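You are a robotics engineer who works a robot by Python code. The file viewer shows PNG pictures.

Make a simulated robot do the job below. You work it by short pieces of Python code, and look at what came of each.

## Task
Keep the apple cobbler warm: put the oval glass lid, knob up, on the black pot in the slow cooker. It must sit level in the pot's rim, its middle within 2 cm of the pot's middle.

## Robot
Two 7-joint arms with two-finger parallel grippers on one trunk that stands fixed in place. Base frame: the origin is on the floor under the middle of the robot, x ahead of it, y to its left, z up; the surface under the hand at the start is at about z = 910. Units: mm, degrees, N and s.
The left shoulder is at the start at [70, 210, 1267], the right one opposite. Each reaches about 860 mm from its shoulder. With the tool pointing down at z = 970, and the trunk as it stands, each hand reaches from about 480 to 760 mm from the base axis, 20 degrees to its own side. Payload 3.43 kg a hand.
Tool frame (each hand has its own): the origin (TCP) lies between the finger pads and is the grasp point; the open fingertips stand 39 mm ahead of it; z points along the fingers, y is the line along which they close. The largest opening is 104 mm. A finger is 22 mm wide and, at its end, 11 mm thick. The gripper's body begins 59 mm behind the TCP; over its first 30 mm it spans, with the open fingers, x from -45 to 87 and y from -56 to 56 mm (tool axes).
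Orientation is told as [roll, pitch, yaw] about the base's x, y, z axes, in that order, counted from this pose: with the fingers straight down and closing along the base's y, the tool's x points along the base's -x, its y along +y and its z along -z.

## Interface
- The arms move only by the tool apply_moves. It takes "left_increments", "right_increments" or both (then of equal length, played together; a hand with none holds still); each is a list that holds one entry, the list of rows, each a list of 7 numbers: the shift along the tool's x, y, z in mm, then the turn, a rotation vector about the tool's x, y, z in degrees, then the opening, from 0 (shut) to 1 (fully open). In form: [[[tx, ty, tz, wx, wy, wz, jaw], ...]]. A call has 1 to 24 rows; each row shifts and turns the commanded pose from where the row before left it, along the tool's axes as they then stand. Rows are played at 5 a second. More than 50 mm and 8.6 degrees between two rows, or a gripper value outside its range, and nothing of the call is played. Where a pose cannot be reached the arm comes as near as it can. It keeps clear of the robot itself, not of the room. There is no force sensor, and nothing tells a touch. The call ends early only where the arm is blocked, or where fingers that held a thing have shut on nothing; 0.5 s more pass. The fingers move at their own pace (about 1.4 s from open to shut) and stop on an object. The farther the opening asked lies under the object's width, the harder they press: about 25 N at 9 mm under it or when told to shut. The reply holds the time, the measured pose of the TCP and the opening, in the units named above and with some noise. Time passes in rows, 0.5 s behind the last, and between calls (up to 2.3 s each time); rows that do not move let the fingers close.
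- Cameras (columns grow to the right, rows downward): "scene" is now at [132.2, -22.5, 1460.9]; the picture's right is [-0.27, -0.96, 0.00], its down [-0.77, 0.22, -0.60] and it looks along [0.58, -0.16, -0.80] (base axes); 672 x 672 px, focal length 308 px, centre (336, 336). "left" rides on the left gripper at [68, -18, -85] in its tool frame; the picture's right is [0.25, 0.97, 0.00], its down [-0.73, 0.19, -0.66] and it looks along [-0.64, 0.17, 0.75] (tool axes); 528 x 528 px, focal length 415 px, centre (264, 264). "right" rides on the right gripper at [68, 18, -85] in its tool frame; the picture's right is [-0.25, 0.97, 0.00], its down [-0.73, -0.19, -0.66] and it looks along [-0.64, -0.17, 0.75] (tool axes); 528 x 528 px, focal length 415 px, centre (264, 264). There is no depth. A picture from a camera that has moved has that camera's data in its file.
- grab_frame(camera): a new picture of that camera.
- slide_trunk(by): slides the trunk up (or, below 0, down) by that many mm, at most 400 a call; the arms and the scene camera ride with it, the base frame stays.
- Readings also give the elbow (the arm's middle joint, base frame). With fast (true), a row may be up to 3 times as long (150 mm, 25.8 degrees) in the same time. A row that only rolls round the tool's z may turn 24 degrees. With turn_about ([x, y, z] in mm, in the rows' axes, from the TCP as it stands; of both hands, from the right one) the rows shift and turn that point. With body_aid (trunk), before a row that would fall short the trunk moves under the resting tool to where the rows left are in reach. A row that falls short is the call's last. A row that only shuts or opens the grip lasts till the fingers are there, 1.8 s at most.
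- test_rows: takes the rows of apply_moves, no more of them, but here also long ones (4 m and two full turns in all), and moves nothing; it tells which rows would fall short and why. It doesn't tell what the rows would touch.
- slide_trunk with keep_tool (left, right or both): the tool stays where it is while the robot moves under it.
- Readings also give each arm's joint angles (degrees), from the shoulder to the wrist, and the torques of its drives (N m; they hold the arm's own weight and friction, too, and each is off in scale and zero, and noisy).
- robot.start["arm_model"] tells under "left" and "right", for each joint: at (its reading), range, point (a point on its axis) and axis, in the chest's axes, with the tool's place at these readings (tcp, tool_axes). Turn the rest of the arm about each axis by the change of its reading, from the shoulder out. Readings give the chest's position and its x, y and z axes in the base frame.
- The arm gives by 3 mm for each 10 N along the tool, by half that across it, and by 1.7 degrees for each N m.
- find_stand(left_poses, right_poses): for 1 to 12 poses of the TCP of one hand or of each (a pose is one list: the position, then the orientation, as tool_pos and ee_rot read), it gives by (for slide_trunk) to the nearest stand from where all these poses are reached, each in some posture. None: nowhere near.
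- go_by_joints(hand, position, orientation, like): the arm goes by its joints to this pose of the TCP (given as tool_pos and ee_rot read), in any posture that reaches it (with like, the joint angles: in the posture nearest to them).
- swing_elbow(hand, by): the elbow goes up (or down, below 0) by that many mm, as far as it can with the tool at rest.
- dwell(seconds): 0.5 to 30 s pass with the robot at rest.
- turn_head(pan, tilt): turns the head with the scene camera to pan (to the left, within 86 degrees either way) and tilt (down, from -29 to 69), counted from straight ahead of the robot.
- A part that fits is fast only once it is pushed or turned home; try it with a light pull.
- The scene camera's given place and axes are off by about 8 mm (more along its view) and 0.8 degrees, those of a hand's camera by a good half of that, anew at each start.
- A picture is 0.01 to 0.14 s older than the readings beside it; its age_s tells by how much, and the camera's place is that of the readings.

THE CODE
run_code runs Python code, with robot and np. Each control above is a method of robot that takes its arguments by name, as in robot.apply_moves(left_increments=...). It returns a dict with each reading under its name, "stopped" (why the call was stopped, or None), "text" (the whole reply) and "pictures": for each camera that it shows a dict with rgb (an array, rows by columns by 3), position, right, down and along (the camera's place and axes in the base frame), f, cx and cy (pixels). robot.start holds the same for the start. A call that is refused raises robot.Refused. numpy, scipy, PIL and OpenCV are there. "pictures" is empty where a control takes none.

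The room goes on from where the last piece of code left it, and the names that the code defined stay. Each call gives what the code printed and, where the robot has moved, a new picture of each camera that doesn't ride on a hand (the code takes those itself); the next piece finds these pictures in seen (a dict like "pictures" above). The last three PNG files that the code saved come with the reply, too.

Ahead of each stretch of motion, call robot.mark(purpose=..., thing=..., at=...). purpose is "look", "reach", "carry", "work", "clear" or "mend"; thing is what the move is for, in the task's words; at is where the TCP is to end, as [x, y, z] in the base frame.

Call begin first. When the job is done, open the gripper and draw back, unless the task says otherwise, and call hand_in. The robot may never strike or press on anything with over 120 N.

Request:
begin()

```text
The code runs in /workdir/runs/start0.
time: 0.0
left_tool_pos: [496.4, 156.9, 1286.9]
left_ee_rot: [0.1, 0.0, 0.1]
left_finger_gap: 103.9
left_joint angles: [142.3, 18.4, -120.8, 87.8, -83.7, 48.8, 148.3]
left_joint torques: [20.41, -1.22, 3.49, -7.17, -0.05, 0.06, 0.19]
left_elbow: [292.1, 298.2, 1532.5]
right_tool_pos: [381.4, -286.1, 1334.4]
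right_ee_rot: [0.2, -0.2, 0.0]
right_finger_gap: 103.9
right_joint angles: [-11.6, 146.4, 41.7, 107.9, -83.8, 57.1, 139.5]
right_joint torques: [9.49, 6.6, 3.74, -5.19, 0.01, -0.01, 0.05]
right_elbow: [151.0, -391.4, 1563.4]
trunk travel left (down, up): [-761.0, 179.0]
chest position: [4.2, 0.0, 1265.8]
chest axes: [[1.0, 0.0, -0.0032], [0.0, 1.0, 0.0006], [0.0032, -0.0006, 1.0]]
head pan, tilt: [-15.6, 53.0]
at 0 s; pictures: scene
```

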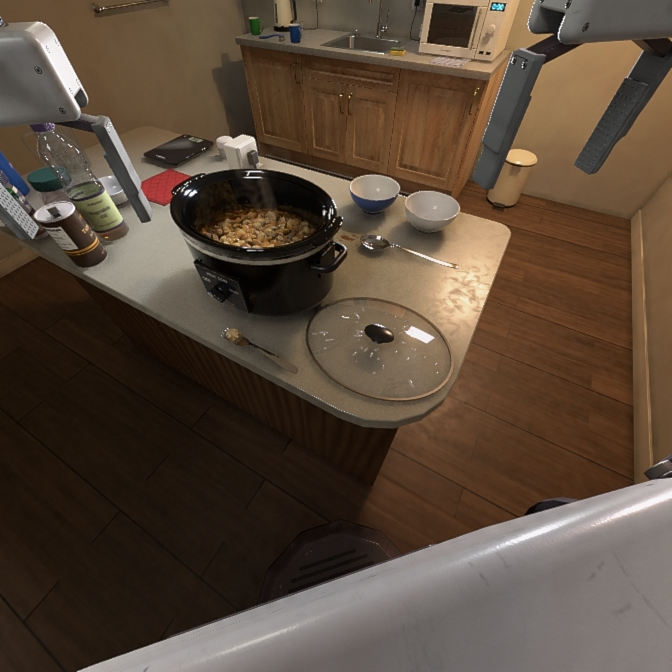

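```python
from PIL import Image
import cv2, json
print(robot.start.keys())
print({k:v for k,v in robot.start.items() if k not in('pictures','text')})
P={}
for c in ['scene','left','right']:
    r=robot.grab_frame(camera=c)
    p=r['pictures'][c]; P[c]=p
    print(c,{k:v for k,v in p.items() if k!='rgb'})
def crop(p,box,s,name):
    im=Image.fromarray(p['rgb']).crop(box); im=im.resize((im.width*s,im.height*s),Image.BICUBIC); im.save(name)
Image.fromarray(P['left']['rgb']).save('l.png');Image.fromarray(P['right']['rgb']).save('r.png')
crop(P['scene'],(150,140,480,430),4,'s.png')
```

```text
dict_keys(['stopped', 'text', 'time', 'left_tool_pos', 'left_ee_rot', 'left_finger_gap', 'left_joint angles', 'left_joint torques', 'left_elbow', 'right_tool_pos', 'right_ee_rot', 'right_finger_gap', 'right_joint angles', 'right_joint torques', 'right_elbow', 'trunk travel left (down, up)', 'chest position', 'chest axes', 'head pan, tilt', 'pictures', 'arm_model'])
{'stopped': None, 'time': 0.0, 'left_tool_pos': [496.4, 156.9, 1286.9], 'left_ee_rot': [0.1, 0.0, 0.1], 'left_finger_gap': 103.9, 'left_joint angles': [142.3, 18.4, -120.8, 87.8, -83.7, 48.8, 148.3], 'left_joint torques': [20.41, -1.22, 3.49, -7.17, -0.05, 0.06, 0.19], 'left_elbow': [292.1, 298.2, 1532.5], 'right_tool_pos': [381.4, -286.1, 1334.4], 'right_ee_rot': [0.2, -0.2, 0.0], 'right_finger_gap': 103.9, 'right_joint angles': [-11.6, 146.4, 41.7, 107.9, -83.8, 57.1, 139.5], 'right_joint torques': [9.49, 6.6, 3.74, -5.19, 0.01, -0.01, 0.05], 'right_elbow': [151.0, -391.4, 1563.4], 'trunk travel left (down, up)': [-761.0, 179.0], 'chest position': [4.2, 0.0, 1265.8], 'chest axes': [[1.0, 0.0, -0.0032], [0.0, 1.0, 0.0006], [0.0032, -0.0006, 1.0]], 'head pan, tilt': [-15.6, 53.0], 'arm_model': {'left': {'at': [142.27, 18.37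, -120.83, 87.82, -83.7, 48.81, 148.3], 'range': [[-66.0, 170.0], [-23.0, 147.0], [-147.0, 147.0], [2.0, 144.0], [-84.0, 84.0], [-115.0, 115.0], [-172.0, 172.0]], 'point': [[65.9, 139.6, 0.4], [65.9, 210.3, 0.3], [127.5, 243.9, 80.5], [288.6, 297.6, 264.6], [437.7, 129.1, 272.2], [486.5, 159.0, 222.5], [486.8, 159.0, 167.5]], 'axis': [[0.0, -1.0, 0.0006], [-0.7929, 0.0004, 0.6093], [-0.5783, -0.3156, -0.7523], [0.5825, 0.486, -0.6516], [-0.5561, -0.3464, -0.7555], [-0.5253, 0.8509, -0.0034], [-0.0057, 0.0005, 1.0]], 'slides': [False, False, False, False, False, False, False], 'tcp': [487.6, 158.9, 23.1], 'tool_axes': [[-1.0, 0.0001, -0.0057], [0.0001, 1.0, -0.0005], [0.0057, -0.0005, -1.0]]}, 'right': {'at': [-11.62, 146.42, 41.66, 107.88, -83.78, 57.11, 139.49], 'range': [[-66.0, 170.0], [-23.0, 147.0], [-147.0, 147.0], [2.0, 144.0], [-84.0, 84.0], [-115.0, 115.0], [-172.0, 172.0]], 'point': [[65.9, -138.1, 0.5], [65.9, -208.8, 0.6], [83.5, -267.6, 87.6], [148.9, -388.2, 297.1], [320.9, -243.5, 311.7], [369.6, -284.7, 270.9], [370.2, -284.5, 215.9]], 'axis': [[0.0, -1.0, 0.0006], [-0.9802, 0.0001, 0.1982], [0.1651, -0.5526, 0.817], [-0.5696, 0.6228, 0.5364], [0.4043, -0.3558, 0.8426], [0.6496, 0.7602, 0.0093], [0.0101, 0.0036, -0.9999]], 'slides': [False, False, False, False, False, False, False], 'tcp': [371.7, -284.0, 71.4], 'tool_axes': [[-0.9999, 0.0002, -0.0101], [0.0001, 1.0, 0.0036], [0.0101, 0.0036, -0.9999]]}}}
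scene {'position': array([ 132.2,  -22.5, 1460.9]), 'right': array([-2.690e-01, -9.631e-01,  3.000e-04]), 'down': array([-0.7711,  0.2152, -0.5993]), 'along': array([ 0.5771, -0.1614, -0.8005]), 'f': 308.4, 'cx': 336.0, 'cy': 336.0, 'age_s': 0.105}
left {'position': array([ 428.4,  140.4, 1371.2]), 'right': array([-2.527e-01,  9.675e-01,  9.000e-04]), 'down': array([0.73  , 0.1899, 0.6566]), 'along': array([ 0.6351,  0.1666, -0.7543]), 'f': 415.1, 'cx': 264.0, 'cy': 264.0, 'age_s': 0.107}
right {'position': array([ 312.4, -268.9, 1419.1]), 'right': array([0.2533, 0.9674, 0.0059]), 'down': array([ 0.7269, -0.1943,  0.6588]), 'along': array([ 0.6384, -0.1625, -0.7523]), 'f': 415.1, 'cx': 264.0, 'cy': 264.0, 'age_s': 0.1}
at 0 s; pictures: l.png, r.png, s.png
```

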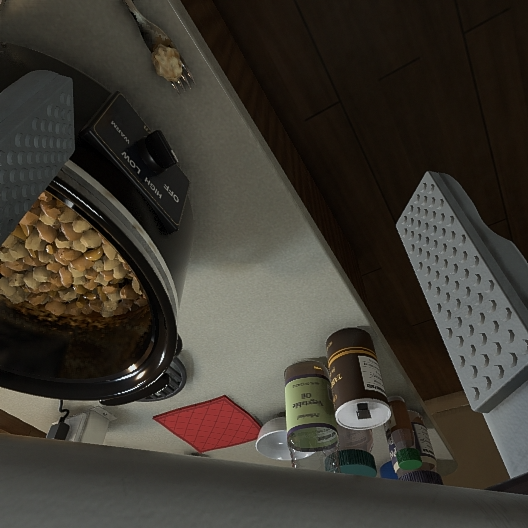

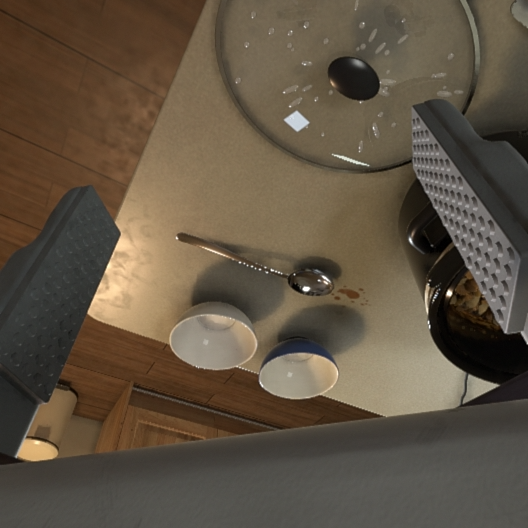

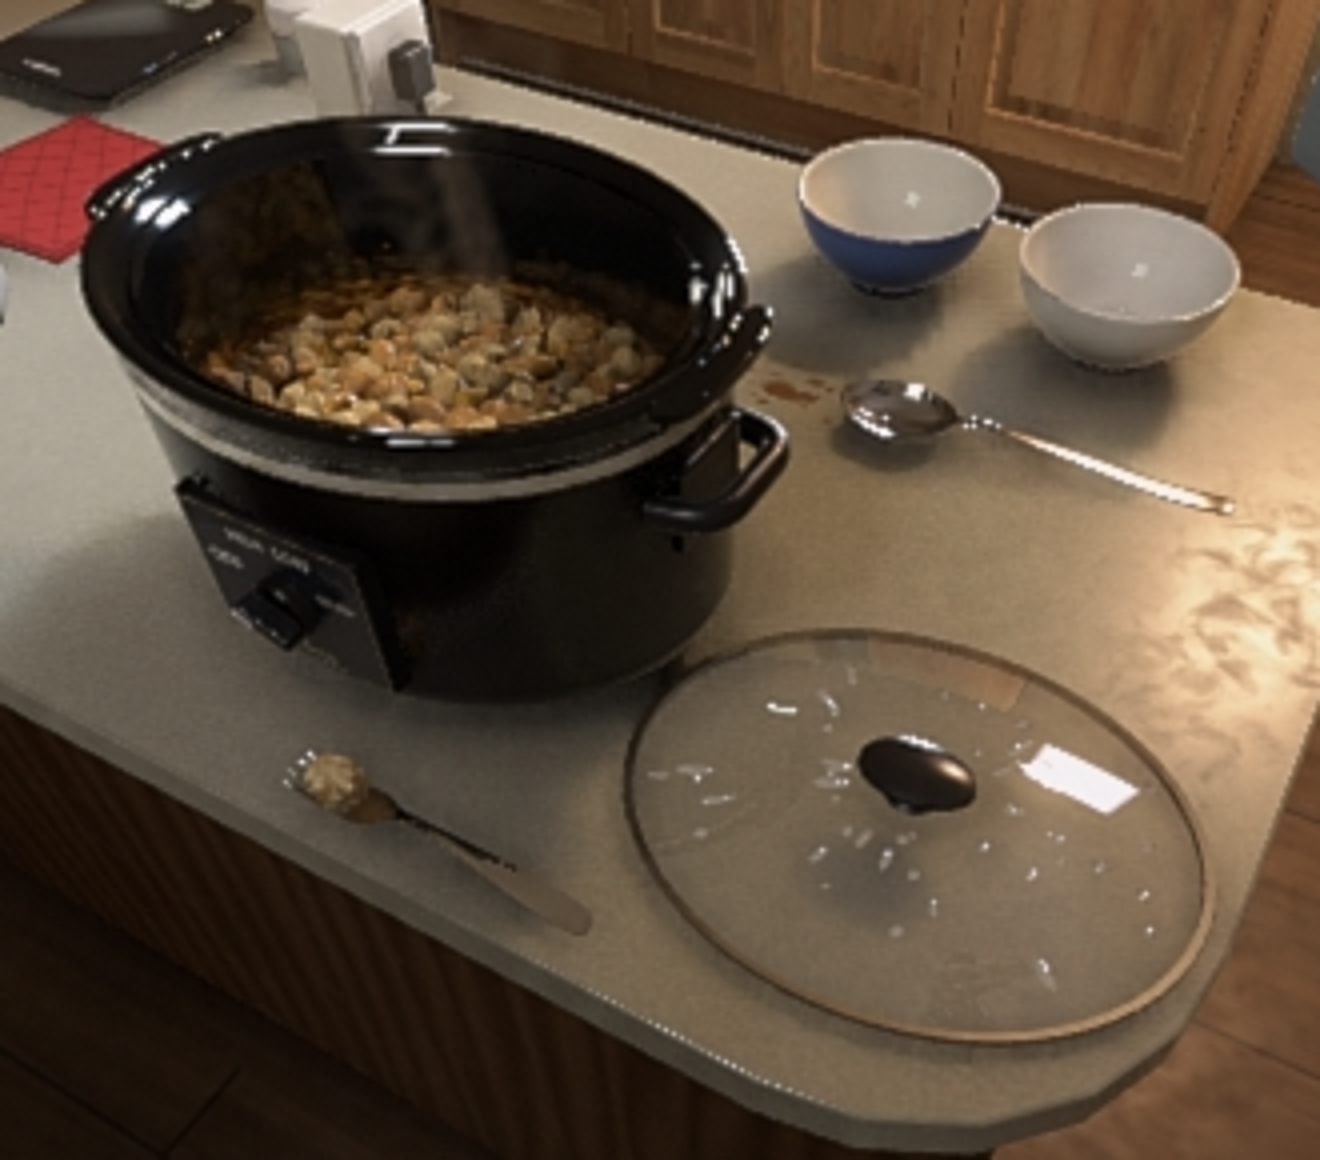

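```python
def grab(c,n=6):
    a=[];ps=[]
    for i in range(n):
        p=robot.grab_frame(camera=c)['pictures'][c]; a.append(p['rgb'].astype(float)); ps.append(p)
    p=dict(p); p['rgb']=np.clip(np.mean(a,0),0,255).astype(np.uint8); p['flt']=np.mean(a,0)
    for k in ('position','right','down','along'): p[k]=np.mean([q[k] for q in ps],0)
    return p
for c in P: P[c]=grab(c)
def ray(p,u,v):
    d=p['along']+p['right']*(u-p['cx'])/p['f']+p['down']*(v-p['cy'])/p['f']; return d/np.linalg.norm(d)
def onz(p,u,v,z):
    d=ray(p,u,v); return p['position']+d*(z-p['position'][2])/d[2]
def proj(p,X):
    d=np.asarray(X,float)-p['position']; z=d@p['along']
    return np.stack([p['cx']+p['f']*(d@p['right'])/z,p['cy']+p['f']*(d@p['down'])/z],-1)
def tri(obs):
    A=np.zeros((3,3));b=np.zeros(3)
    for p,u,v in obs:
        d=ray(p,u,v);M=np.eye(3)-np.outer(d,d);A+=M;b+=M@p['position']
    X=np.linalg.solve(A,b)
    return X,[np.round(proj(p,X)-[u,v],1) for p,u,v in obs]
from PIL import ImageDraw
def view(p,box,s,name,gamma=1,curves=[],grid=20):
    a=p.get('flt',p['rgb'])
    a=(255*(np.clip(a,0,255)/255.)**gamma).astype(np.uint8)
    im=Image.fromarray(a).crop(box); im=im.resize((im.width*s,im.height*s),Image.BICUBIC)
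    d=ImageDraw.Draw(im)
    if grid:
        for u in range((box[0]//grid+1)*grid,box[2],grid):
            d.text(((u-box[0])*s,0),str(u),fill=(0,255,255))
            for v in range((box[1]//grid+1)*grid,box[3],grid):
                x,y=(u-box[0])*s,(v-box[1])*s
                d.line([x-3,y,x+3,y],fill=(0,255,255));d.line([x,y-3,x,y+3],fill=(0,255,255))
        for v in range((box[1]//grid+1)*grid,box[3],grid): d.text((0,(v-box[1])*s),str(v),fill=(0,255,255))
    for cv,col in curves:
        for u,v in cv:
            x,y=(u-box[0])*s,(v-box[1])*s; d.ellipse([x-1,y-1,x+1,y+1],fill=col)
    im.save(name)
print(tri([(P['scene'],379.3,333),(P['right'],354,78)]))
print(tri([(P['scene'],458,266.5),(P['right'],177,236.5)]))
print(tri([(P['scene'],233.5,335.5),(P['left'],168,64)]))
view(P['scene'],(155,155,365,325),6,'s.png',0.55)
view(P['left'],(0,80,264,440),4,'l.png',0.55)
view(P['right'],(200,0,528,400),3,'r.png',0.55)
```

```text
(array([ 473.37048371, -209.84426887,  963.61076148]), [array([0.4, 0.4]), array([0.7, 0.7])])
(array([ 628.50277837, -476.85127471,  949.15302872]), [array([-0.2, -0.2]), array([-0.3, -0.3])])
(array([565.70397513,  80.53999857, 941.54863533]), [array([-0.1,  0.1]), array([-0.2,  0.1])])
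at 0 s; pictures: s.png, l.png, r.png
```

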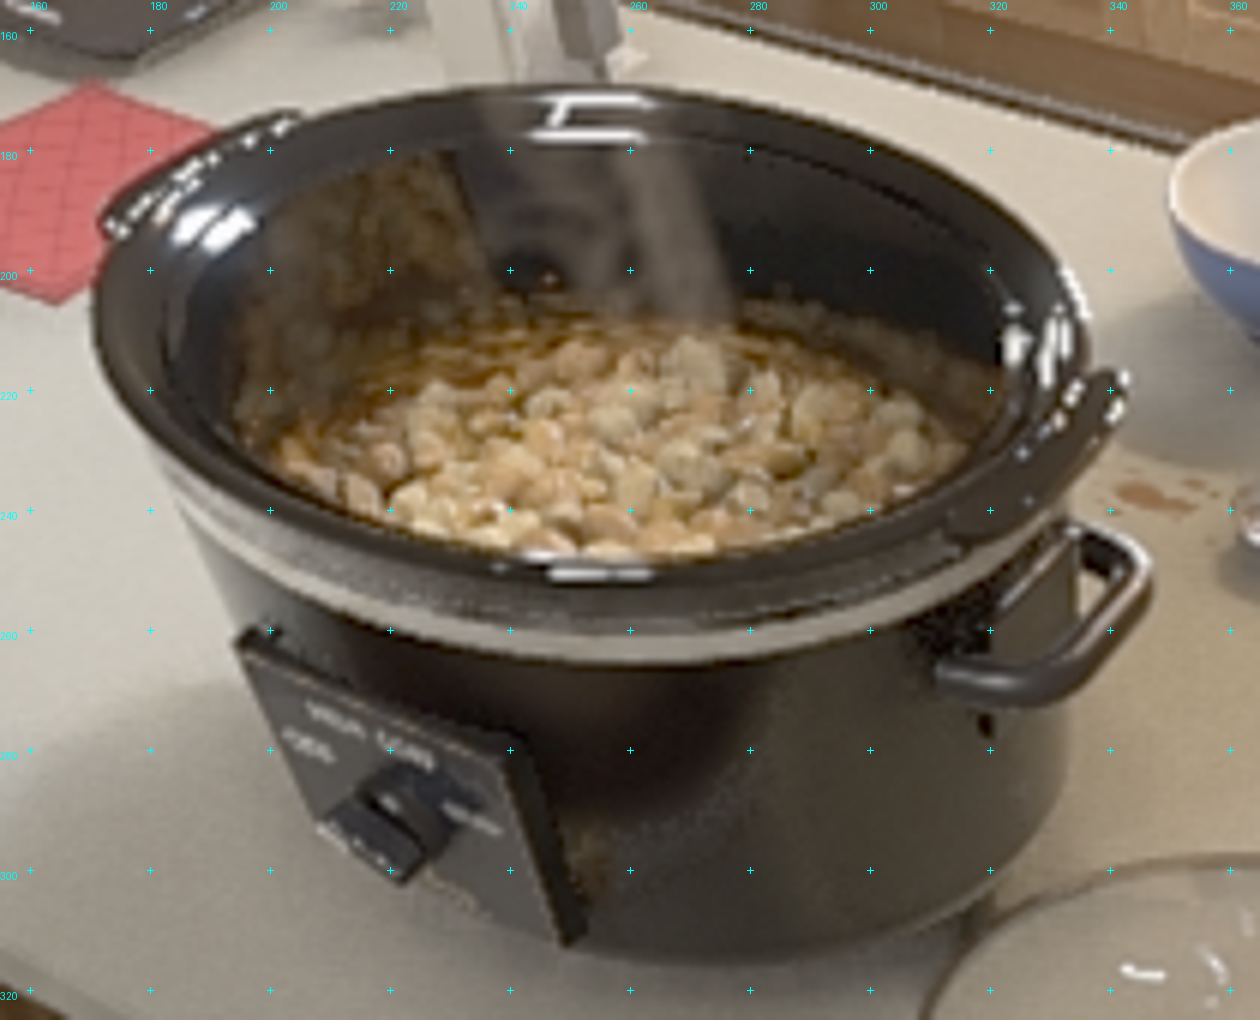

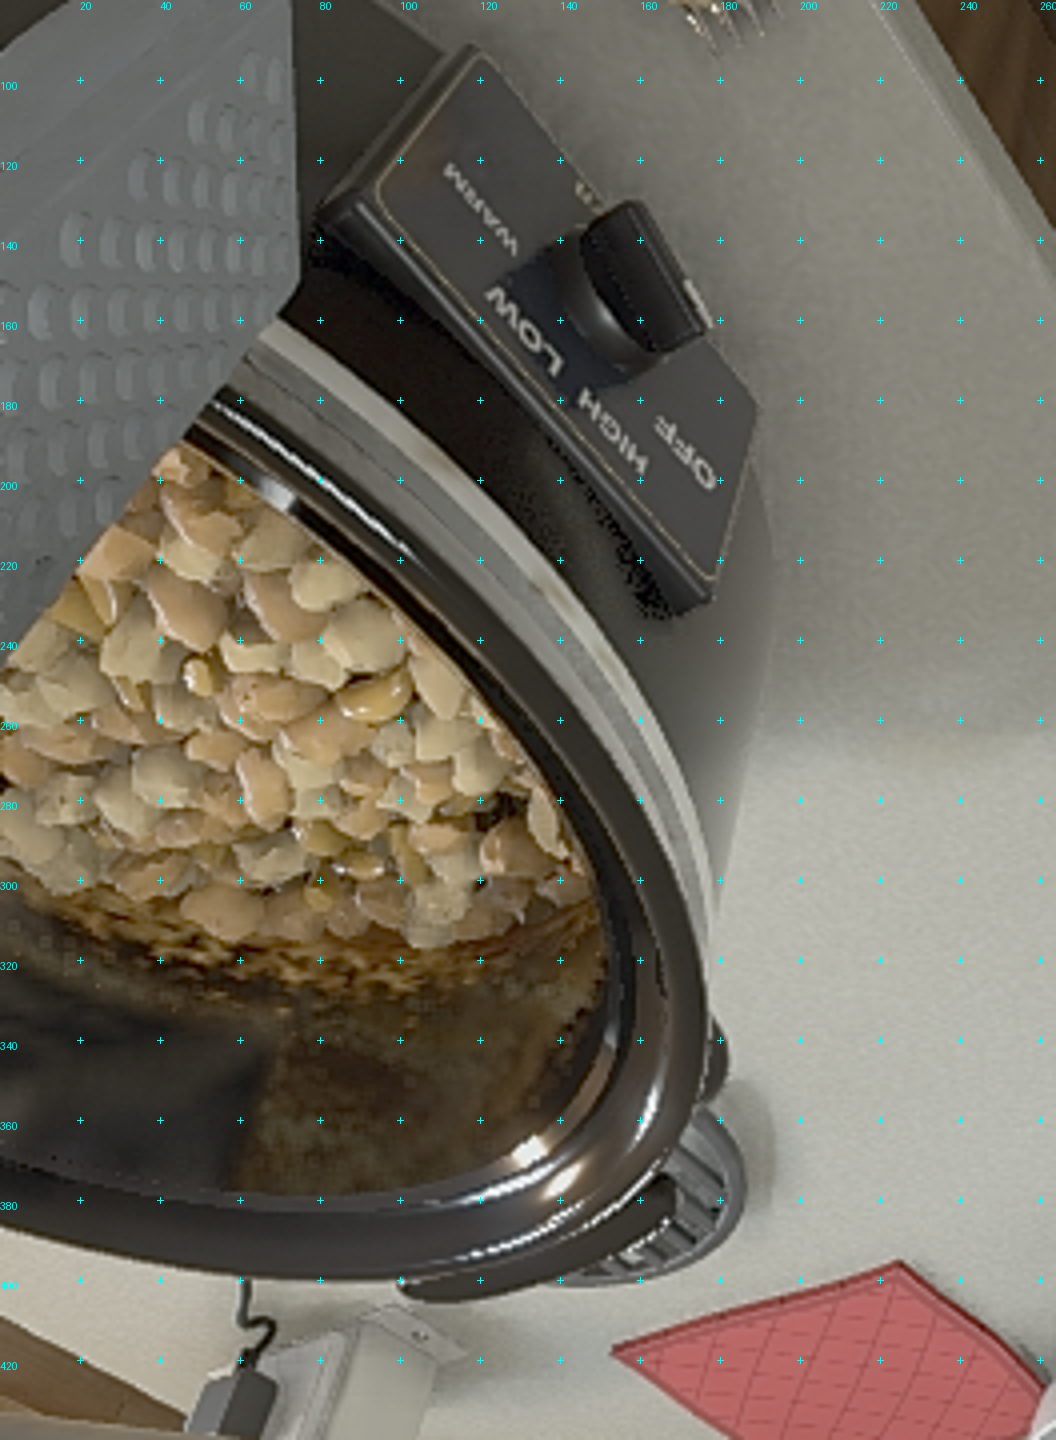

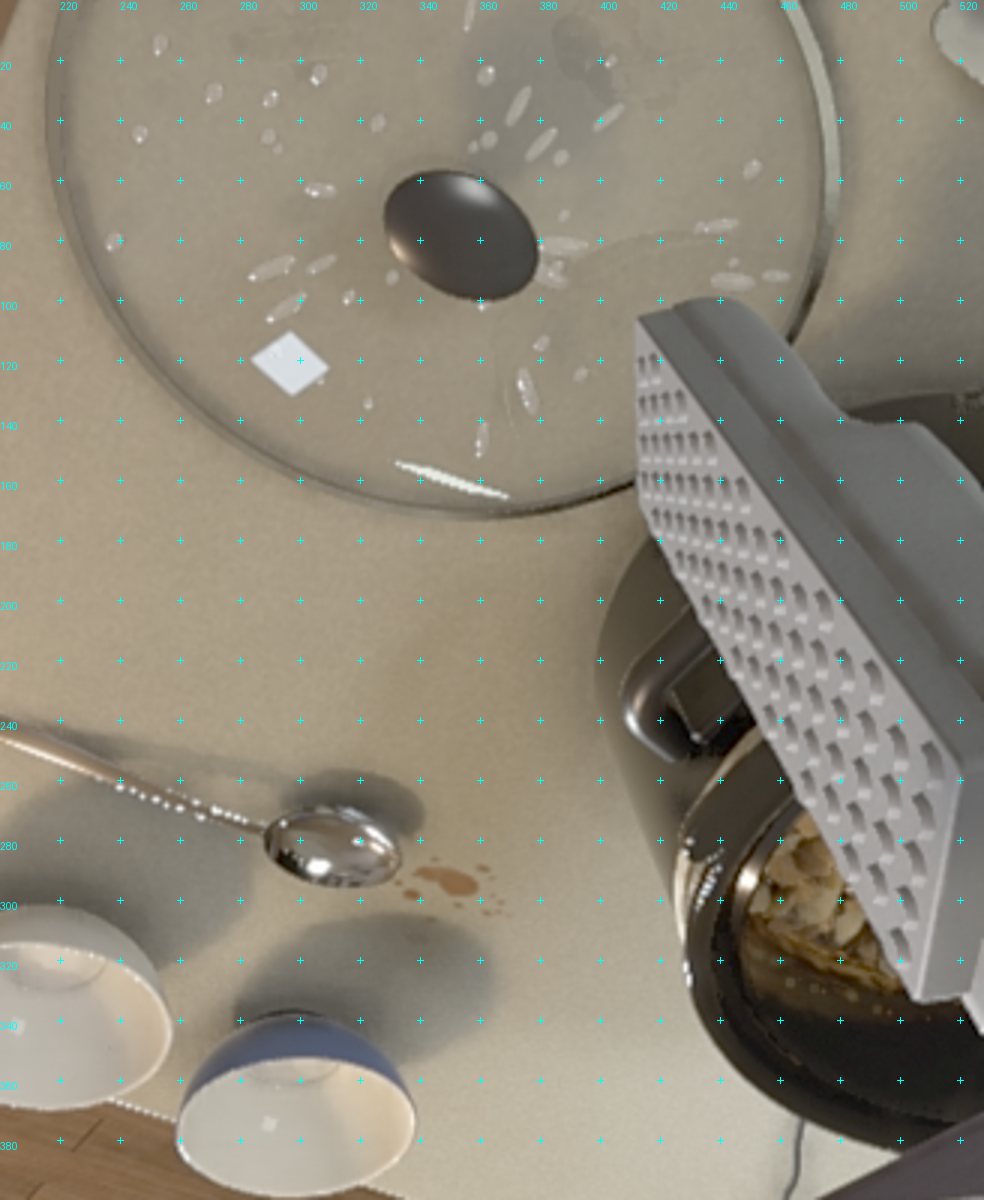

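```python
from scipy.optimize import least_squares
from scipy.spatial.transform import Rotation as Rot
def Z(pts,o,s): return np.array(pts,float)/s+np.array(o)
pot_s=Z([(92,310),(100,265),(310,113),(400,96),(500,86),(600,85),(700,93),(800,115),(900,150),(1000,210),(1060,272),(1089,340),(115,385),(170,450),(250,505),(350,548),(450,574),(550,588),(650,590),(750,582),(850,560)],(155,155),6)
pot_l=Z([(0,1228),(100,1254),(200,1273),(300,1281),(390,1279),(680,1140),(700,1080),(707,1020),(698,950),(670,870),(620,780),(560,700),(500,632),(420,555),(320,465),(230,388)],(0,80),4)
pot_r=Z([(760,722),(688,990),(720,1050),(780,1107),(840,1138),(900,1152)],(200,0),3)
lid_r=Z([(62,0),(50,60),(46,120),(55,200),(85,280),(140,365),(220,437),(320,490),(420,514),(500,518),(570,509),(635,489),(800,338),(828,260),(840,170),(832,80),(803,0)],(200,0),3)
lid_s=Z([(624,790),(640,722),(690,668),(760,637),(840,627),(930,638),(1020,668),(1110,725),(1180,800),(1217,890),(1200,965),(1140,1020),(1060,1043),(980,1045),(880,1028),(780,985),(700,925),(645,855)],(150,140),4)
def ell(e,n=200):
    cx,cy,z,a,b,th=e;t=np.linspace(0,2*np.pi,n);th=np.radians(th)
    x=a*np.cos(t);y=b*np.sin(t)
    return np.c_[cx+x*np.cos(th)-y*np.sin(th),cy+x*np.sin(th)+y*np.cos(th),np.full(n,z)]
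def eres(e,p,pts):
    c=proj(p,ell(e,721)); out=[]
    for q in pts:
        i=np.argmin(((c[:-1]-q)**2).sum(1)); t=c[i+1]-c[i-1 if i else -2]; t=t/np.linalg.norm(t)
        out.append((q-c[i])@np.array([t[1],-t[0]]))
    return np.array(out)
def efit(e0,obs,zfix=None):
    def f(e):
        r=np.concatenate([eres(e,p,pts) for p,pts in obs])
        if zfix is not None: r=np.r_[r,(e[2]-zfix)*10]
        return r
    s=least_squares(f,e0,diff_step=1e-4);return s.x,np.sqrt(np.mean(s.fun**2))
np.set_printoptions(precision=1,suppress=True)
ep,rm=efit([650,0.1,1100,170,130,60],[(P['scene'],pot_s),(P['left'],pot_l),(P['right'],pot_r)]);print(ep,rm)
print(efit(ep,[(P['scene'],pot_s)],ep[2]))
el,rm=efit([470,-210,915,150,120,60],[(P['scene'],lid_s),(P['right'],lid_r)]);print(el,rm)
print(efit(el,[(P['scene'],lid_s)],913));print(efit(el,[(P['right'],lid_r)],913))
print(tri([(P['scene'],155+1145/6,155+495/6),(P['right'],200+450/3,882/3)]))
view(P['scene'],(155,155,365,325),6,'s.png',0.55,[(proj(P['scene'],ell(ep)),'red')])
view(P['scene'],(295,285,465,410),7,'s2.png',0.7,[(proj(P['scene'],ell(el)),'red')])
view(P['left'],(0,80,264,440),4,'l.png',0.55,[(proj(P['left'],ell(ep)),'red')])
```

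```text
[ 717.3  -22.9 1126.7  186.7  136.1   45.9] 2.7607451533965395
(array([ 731.2,  -17.7, 1126.7,  177.7,  137.6,   41.6]), np.float64(0.2598678600807014))
[ 472.8 -209.2  928.9  156.3  122.8   44.6] 1.254301942292099
(array([ 484.1, -215.3,  913. ,  165.8,  127.6,   44.3]), np.float64(0.36578125746325146))
(array([ 480. , -207.5,  913. ,  159.4,  125.1,   48.2]), np.float64(0.4473763735695199))
(array([ 835.8, -250.4,  929.7]), [array([0.9, 1.4]), array([1.6, 2.3])])
at 0 s; pictures: s.png, s2.png, l.png
```

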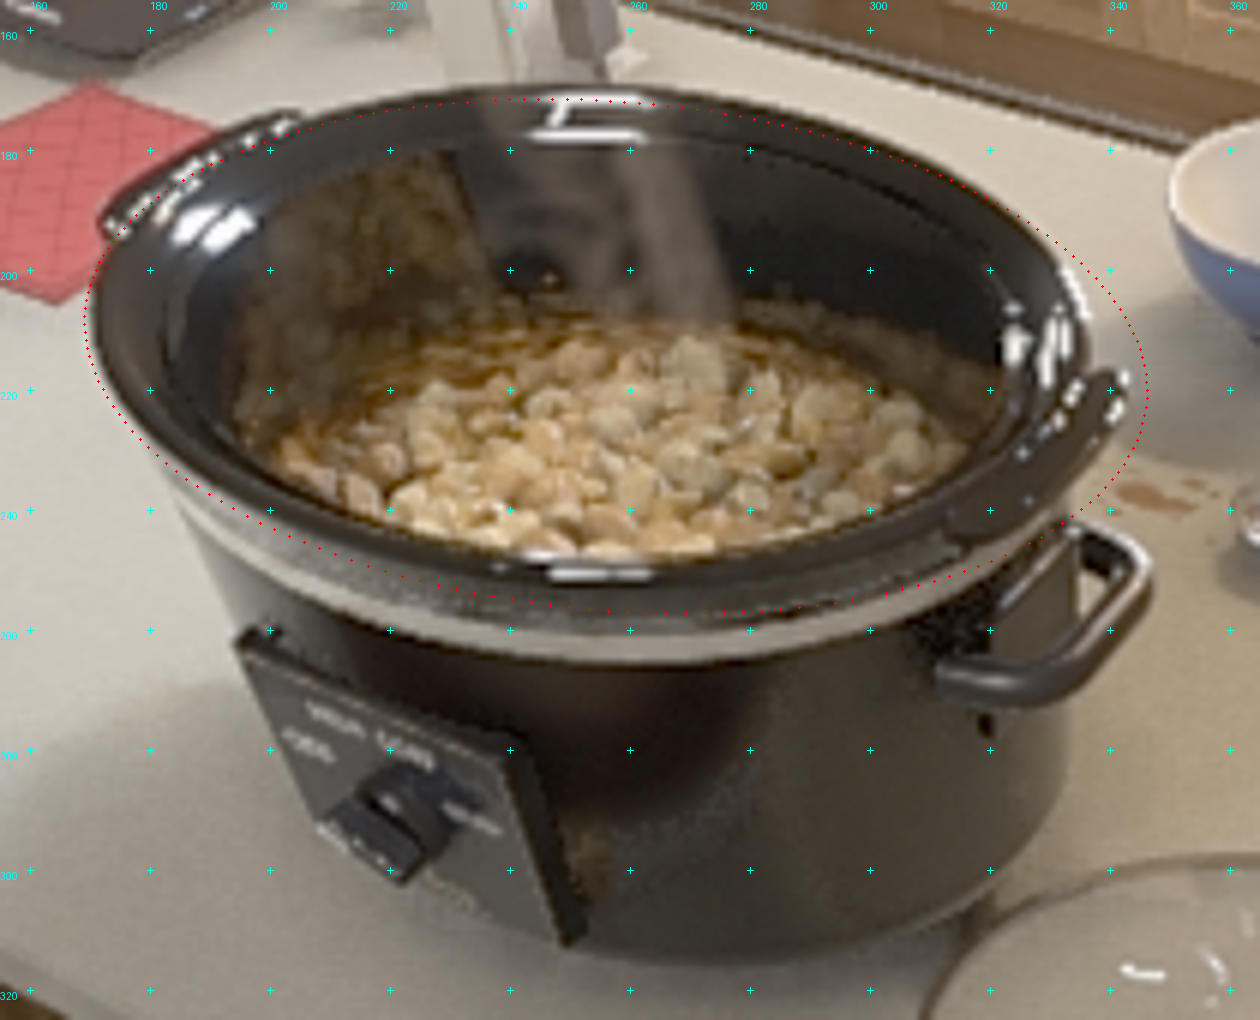

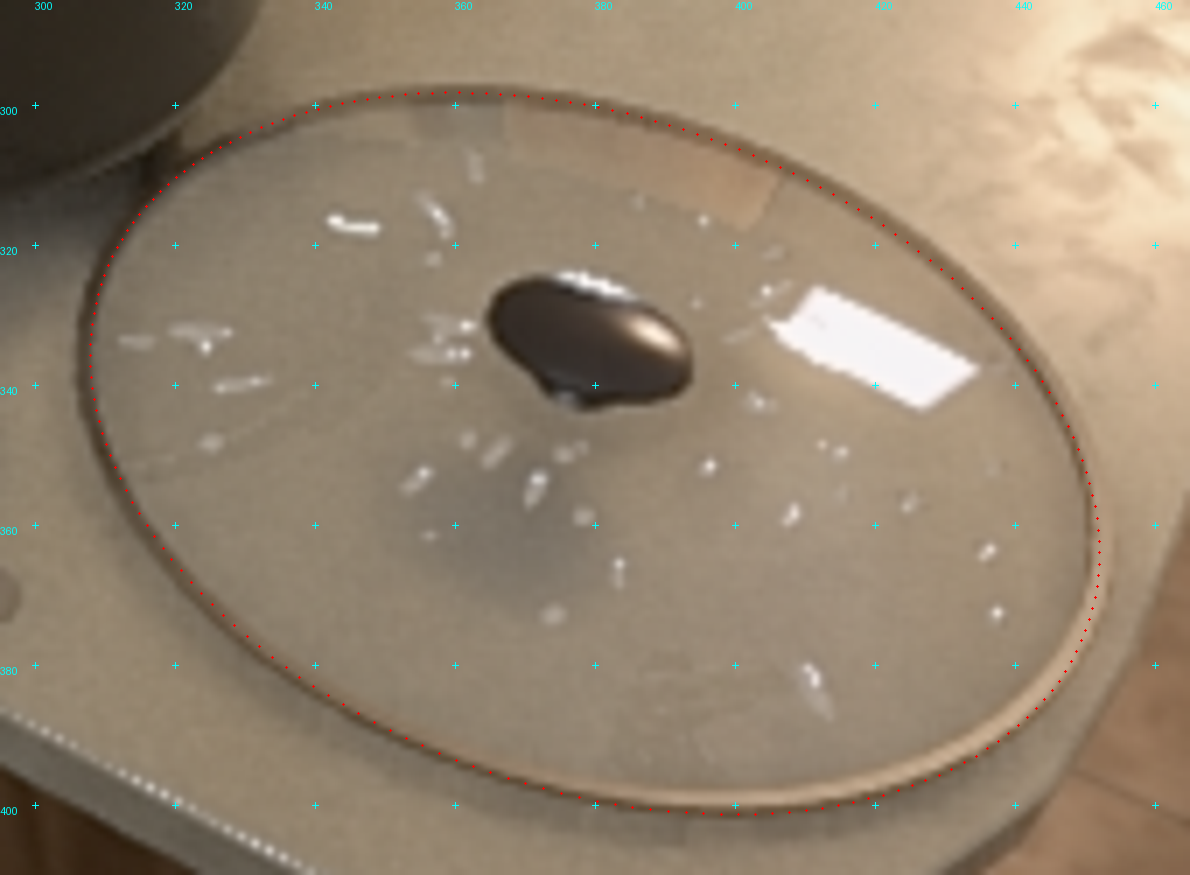

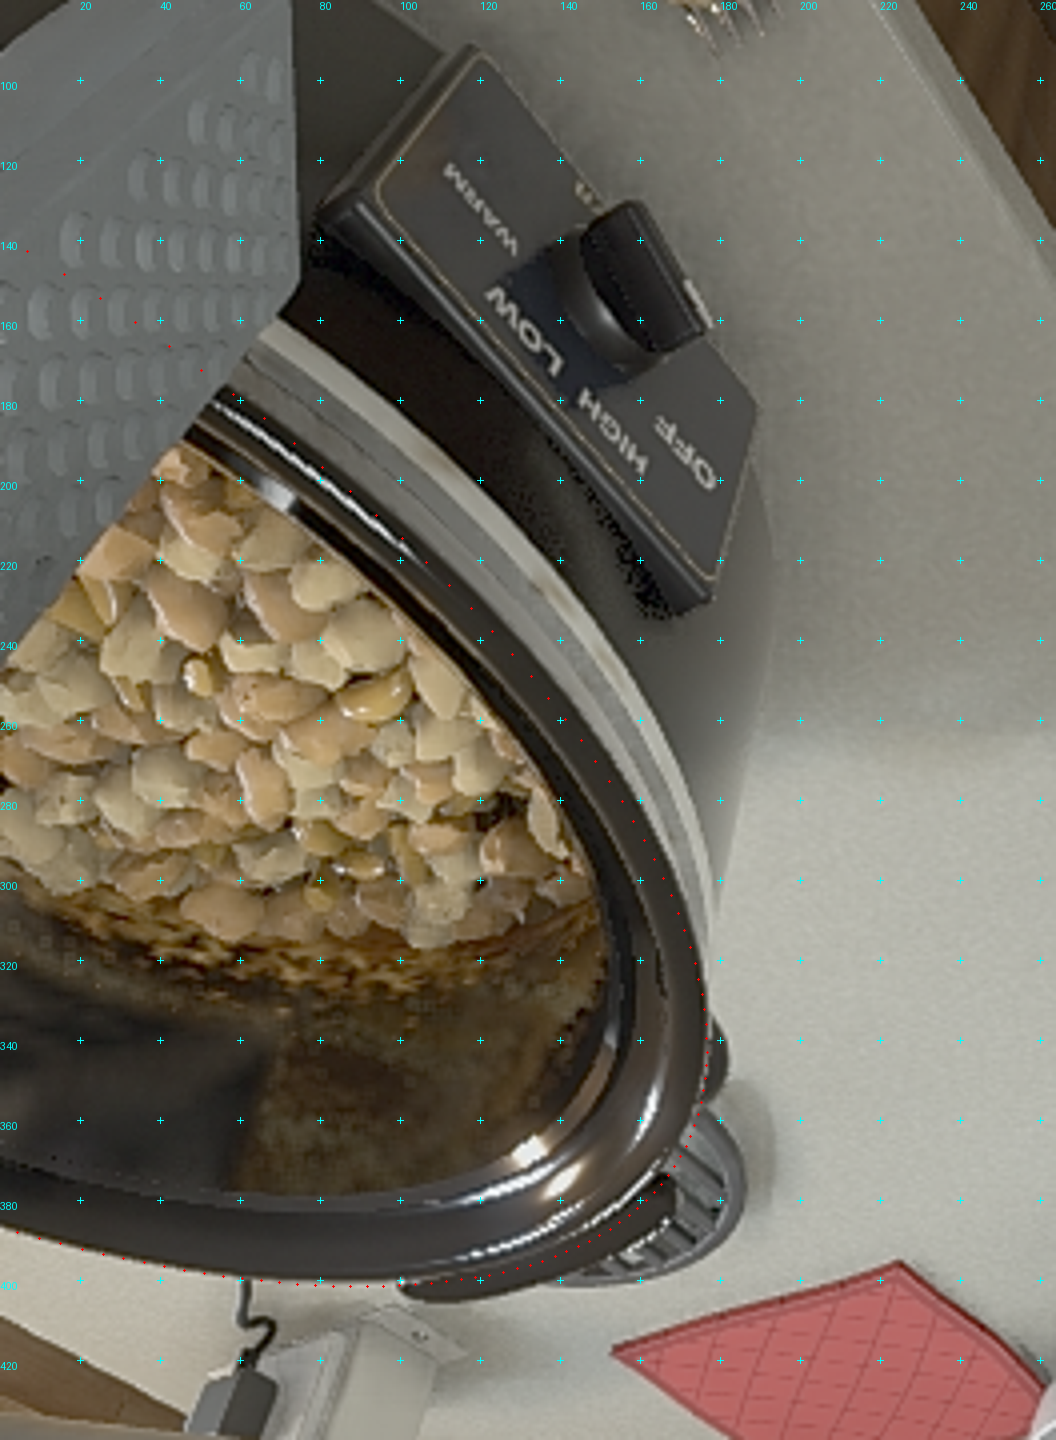

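```python
for c,pts in (('left',pot_l),):
    for z in (1110,1120,1130,1140): print(efit(ep,[(P[c],pts)],z), efit(ep,[(P['scene'],pot_s)],z))
view(P['scene'],(0,100,220,290),6,'s.png',0.7)
view(P['left'],(130,300,470,500),4,'l.png',0.7)
view(P['scene'],(330,20,672,290),4,'s2.png',0.7)
```

```text
(array([ 740.6,  -31.9, 1110. ,  190.9,  147.6,   47.3]), np.float64(0.5209089922814604)) (array([ 761.2,  -17.4, 1110. ,  186.6,  144.5,   41.6]), np.float64(0.2598678600836145))
(array([ 728.5,  -25.9, 1120. ,  184. ,  142.2,   47.5]), np.float64(0.5210521001117486)) (array([ 743.3,  -17.6, 1120. ,  181.3,  140.4,   41.6]), np.float64(0.2598678600815051))
(array([ 716.5,  -19.2, 1130. ,  176.7,  136.5,   47.5]), np.float64(0.5210518326339171)) (array([ 725.4,  -17.7, 1130. ,  176. ,  136.3,   41.6]), np.float64(0.2598678600808928))
(array([ 704.6,  -12.6, 1140. ,  169.4,  130.9,   47.5]), np.float64(0.5210514452928805)) (array([ 707.4,  -17.9, 1140. ,  170.6,  132.2,   41.6]), np.float64(0.25986786007667884))
at 0 s; pictures: s.png, l.png, s2.png
```

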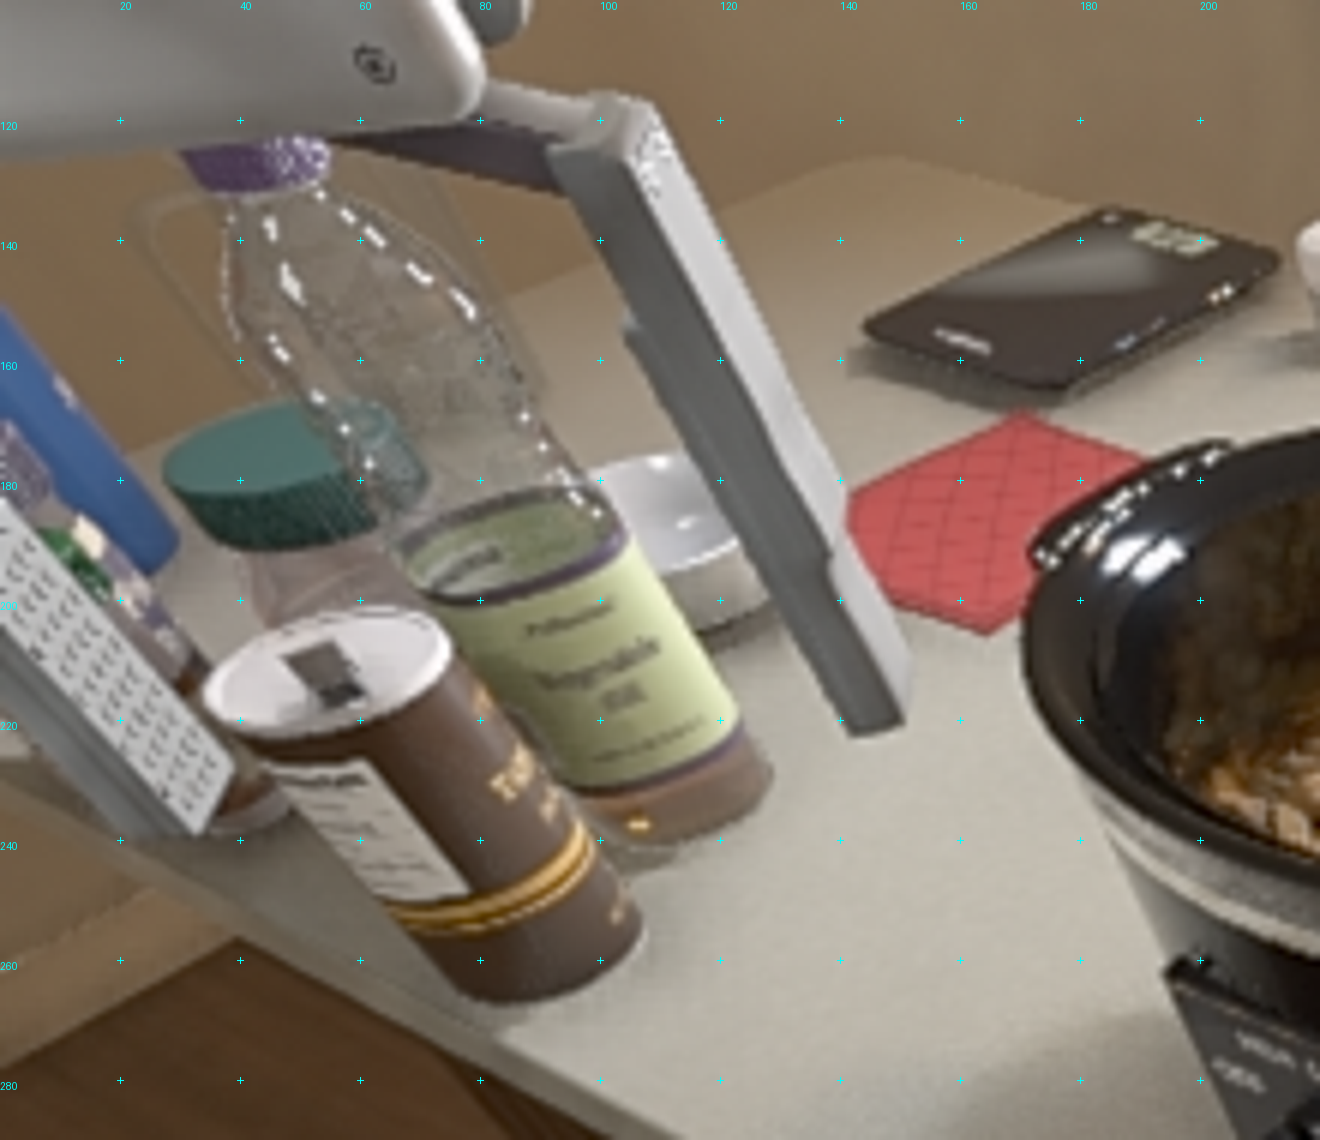

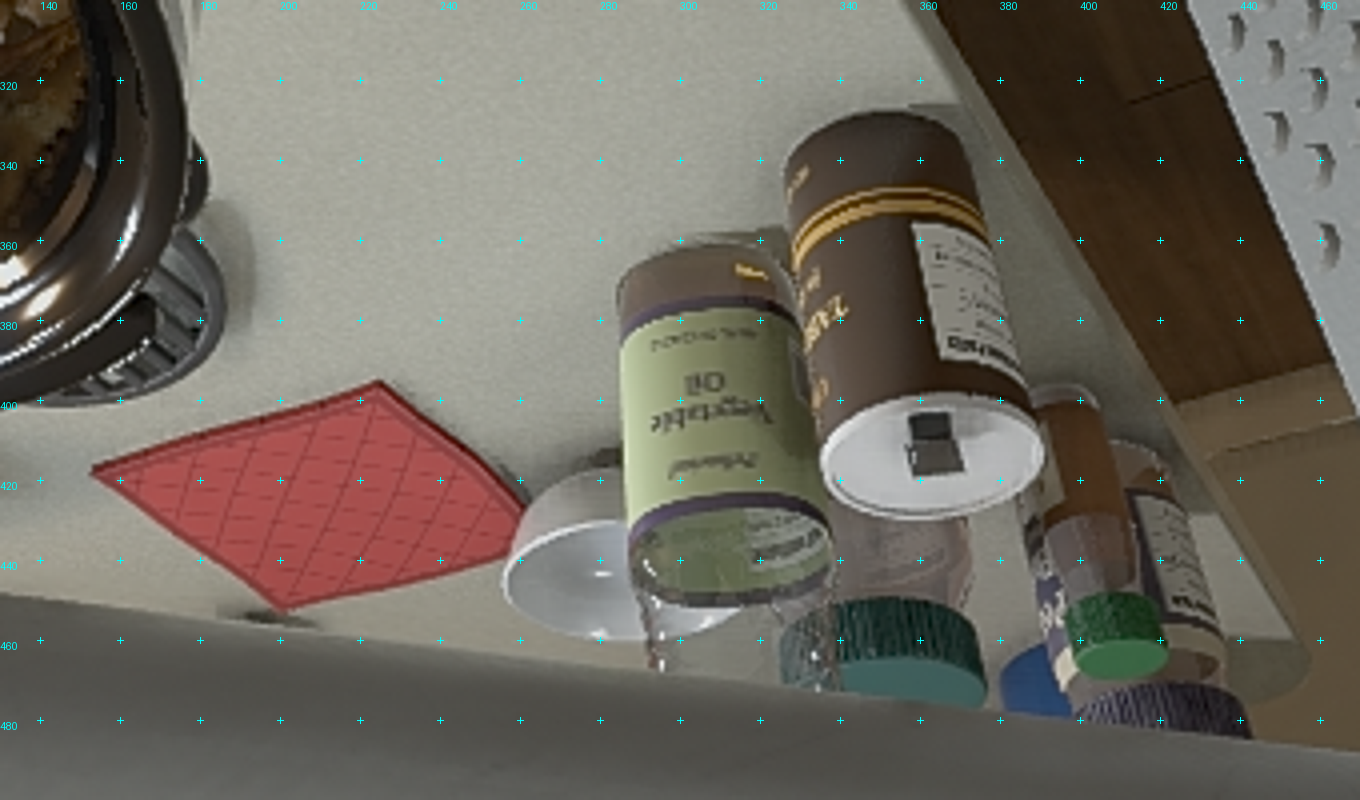

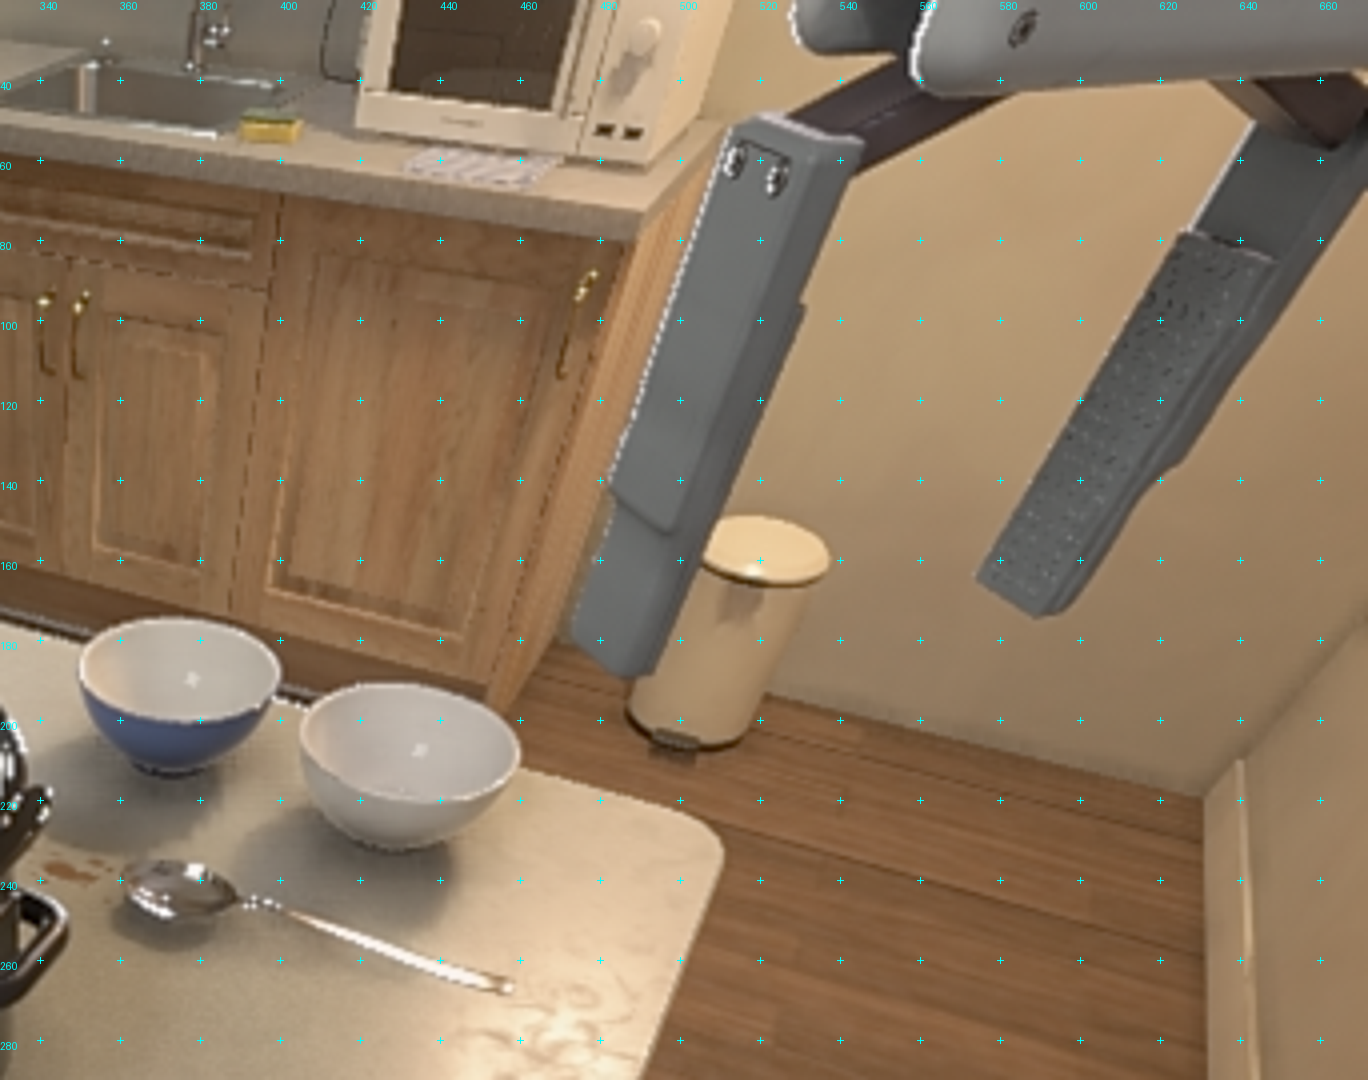

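```python
R0=np.diag([-1.,1,-1])
def Rof(rpy): return Rot.from_euler('xyz',rpy,degrees=True).as_matrix()@R0
st=robot.grab_frame(camera='scene'); print([k for k in st])
S=robot.start
for h in('left','right'):
    R=Rof(S[h+'_ee_rot']);t=np.array(S[h+'_tool_pos'])
    for y in(-52,52):
        for x in(-11,11):
            X=t+R@np.array([x,y,39]);print(h,x,y,proj(P['scene'],X),proj(P[h],X))
view(P['right'],(0,0,528,528),2,'r.png',0.7,grid=40)
view(P['left'],(0,0,528,528),2,'l.png',0.7,grid=40)
view(P['scene'],(0,0,672,672),2,'s.png',0.6,grid=40)
```

```text
['stopped', 'text', 'taken', 'pictures']
left -11 -52 [147.7 223.1] [ 99.8 173.3]
left 11 -52 [146.2 233.8] [ 99.8 109. ]
left -11 52 [ 50.2 237.3] [388.4 236.4]
left 11 52 [ 44.9 249.1] [417.1 186.2]
right -11 -52 [552.  179.5] [137.9 237.5]
right 11 -52 [566.2 189.7] [109.1 187.9]
right -11 52 [466.1 192.6] [424.1 174.3]
right 11 52 [477.5 203.9] [423.5 110.7]
at 0 s; pictures: r.png, l.png, s.png
```

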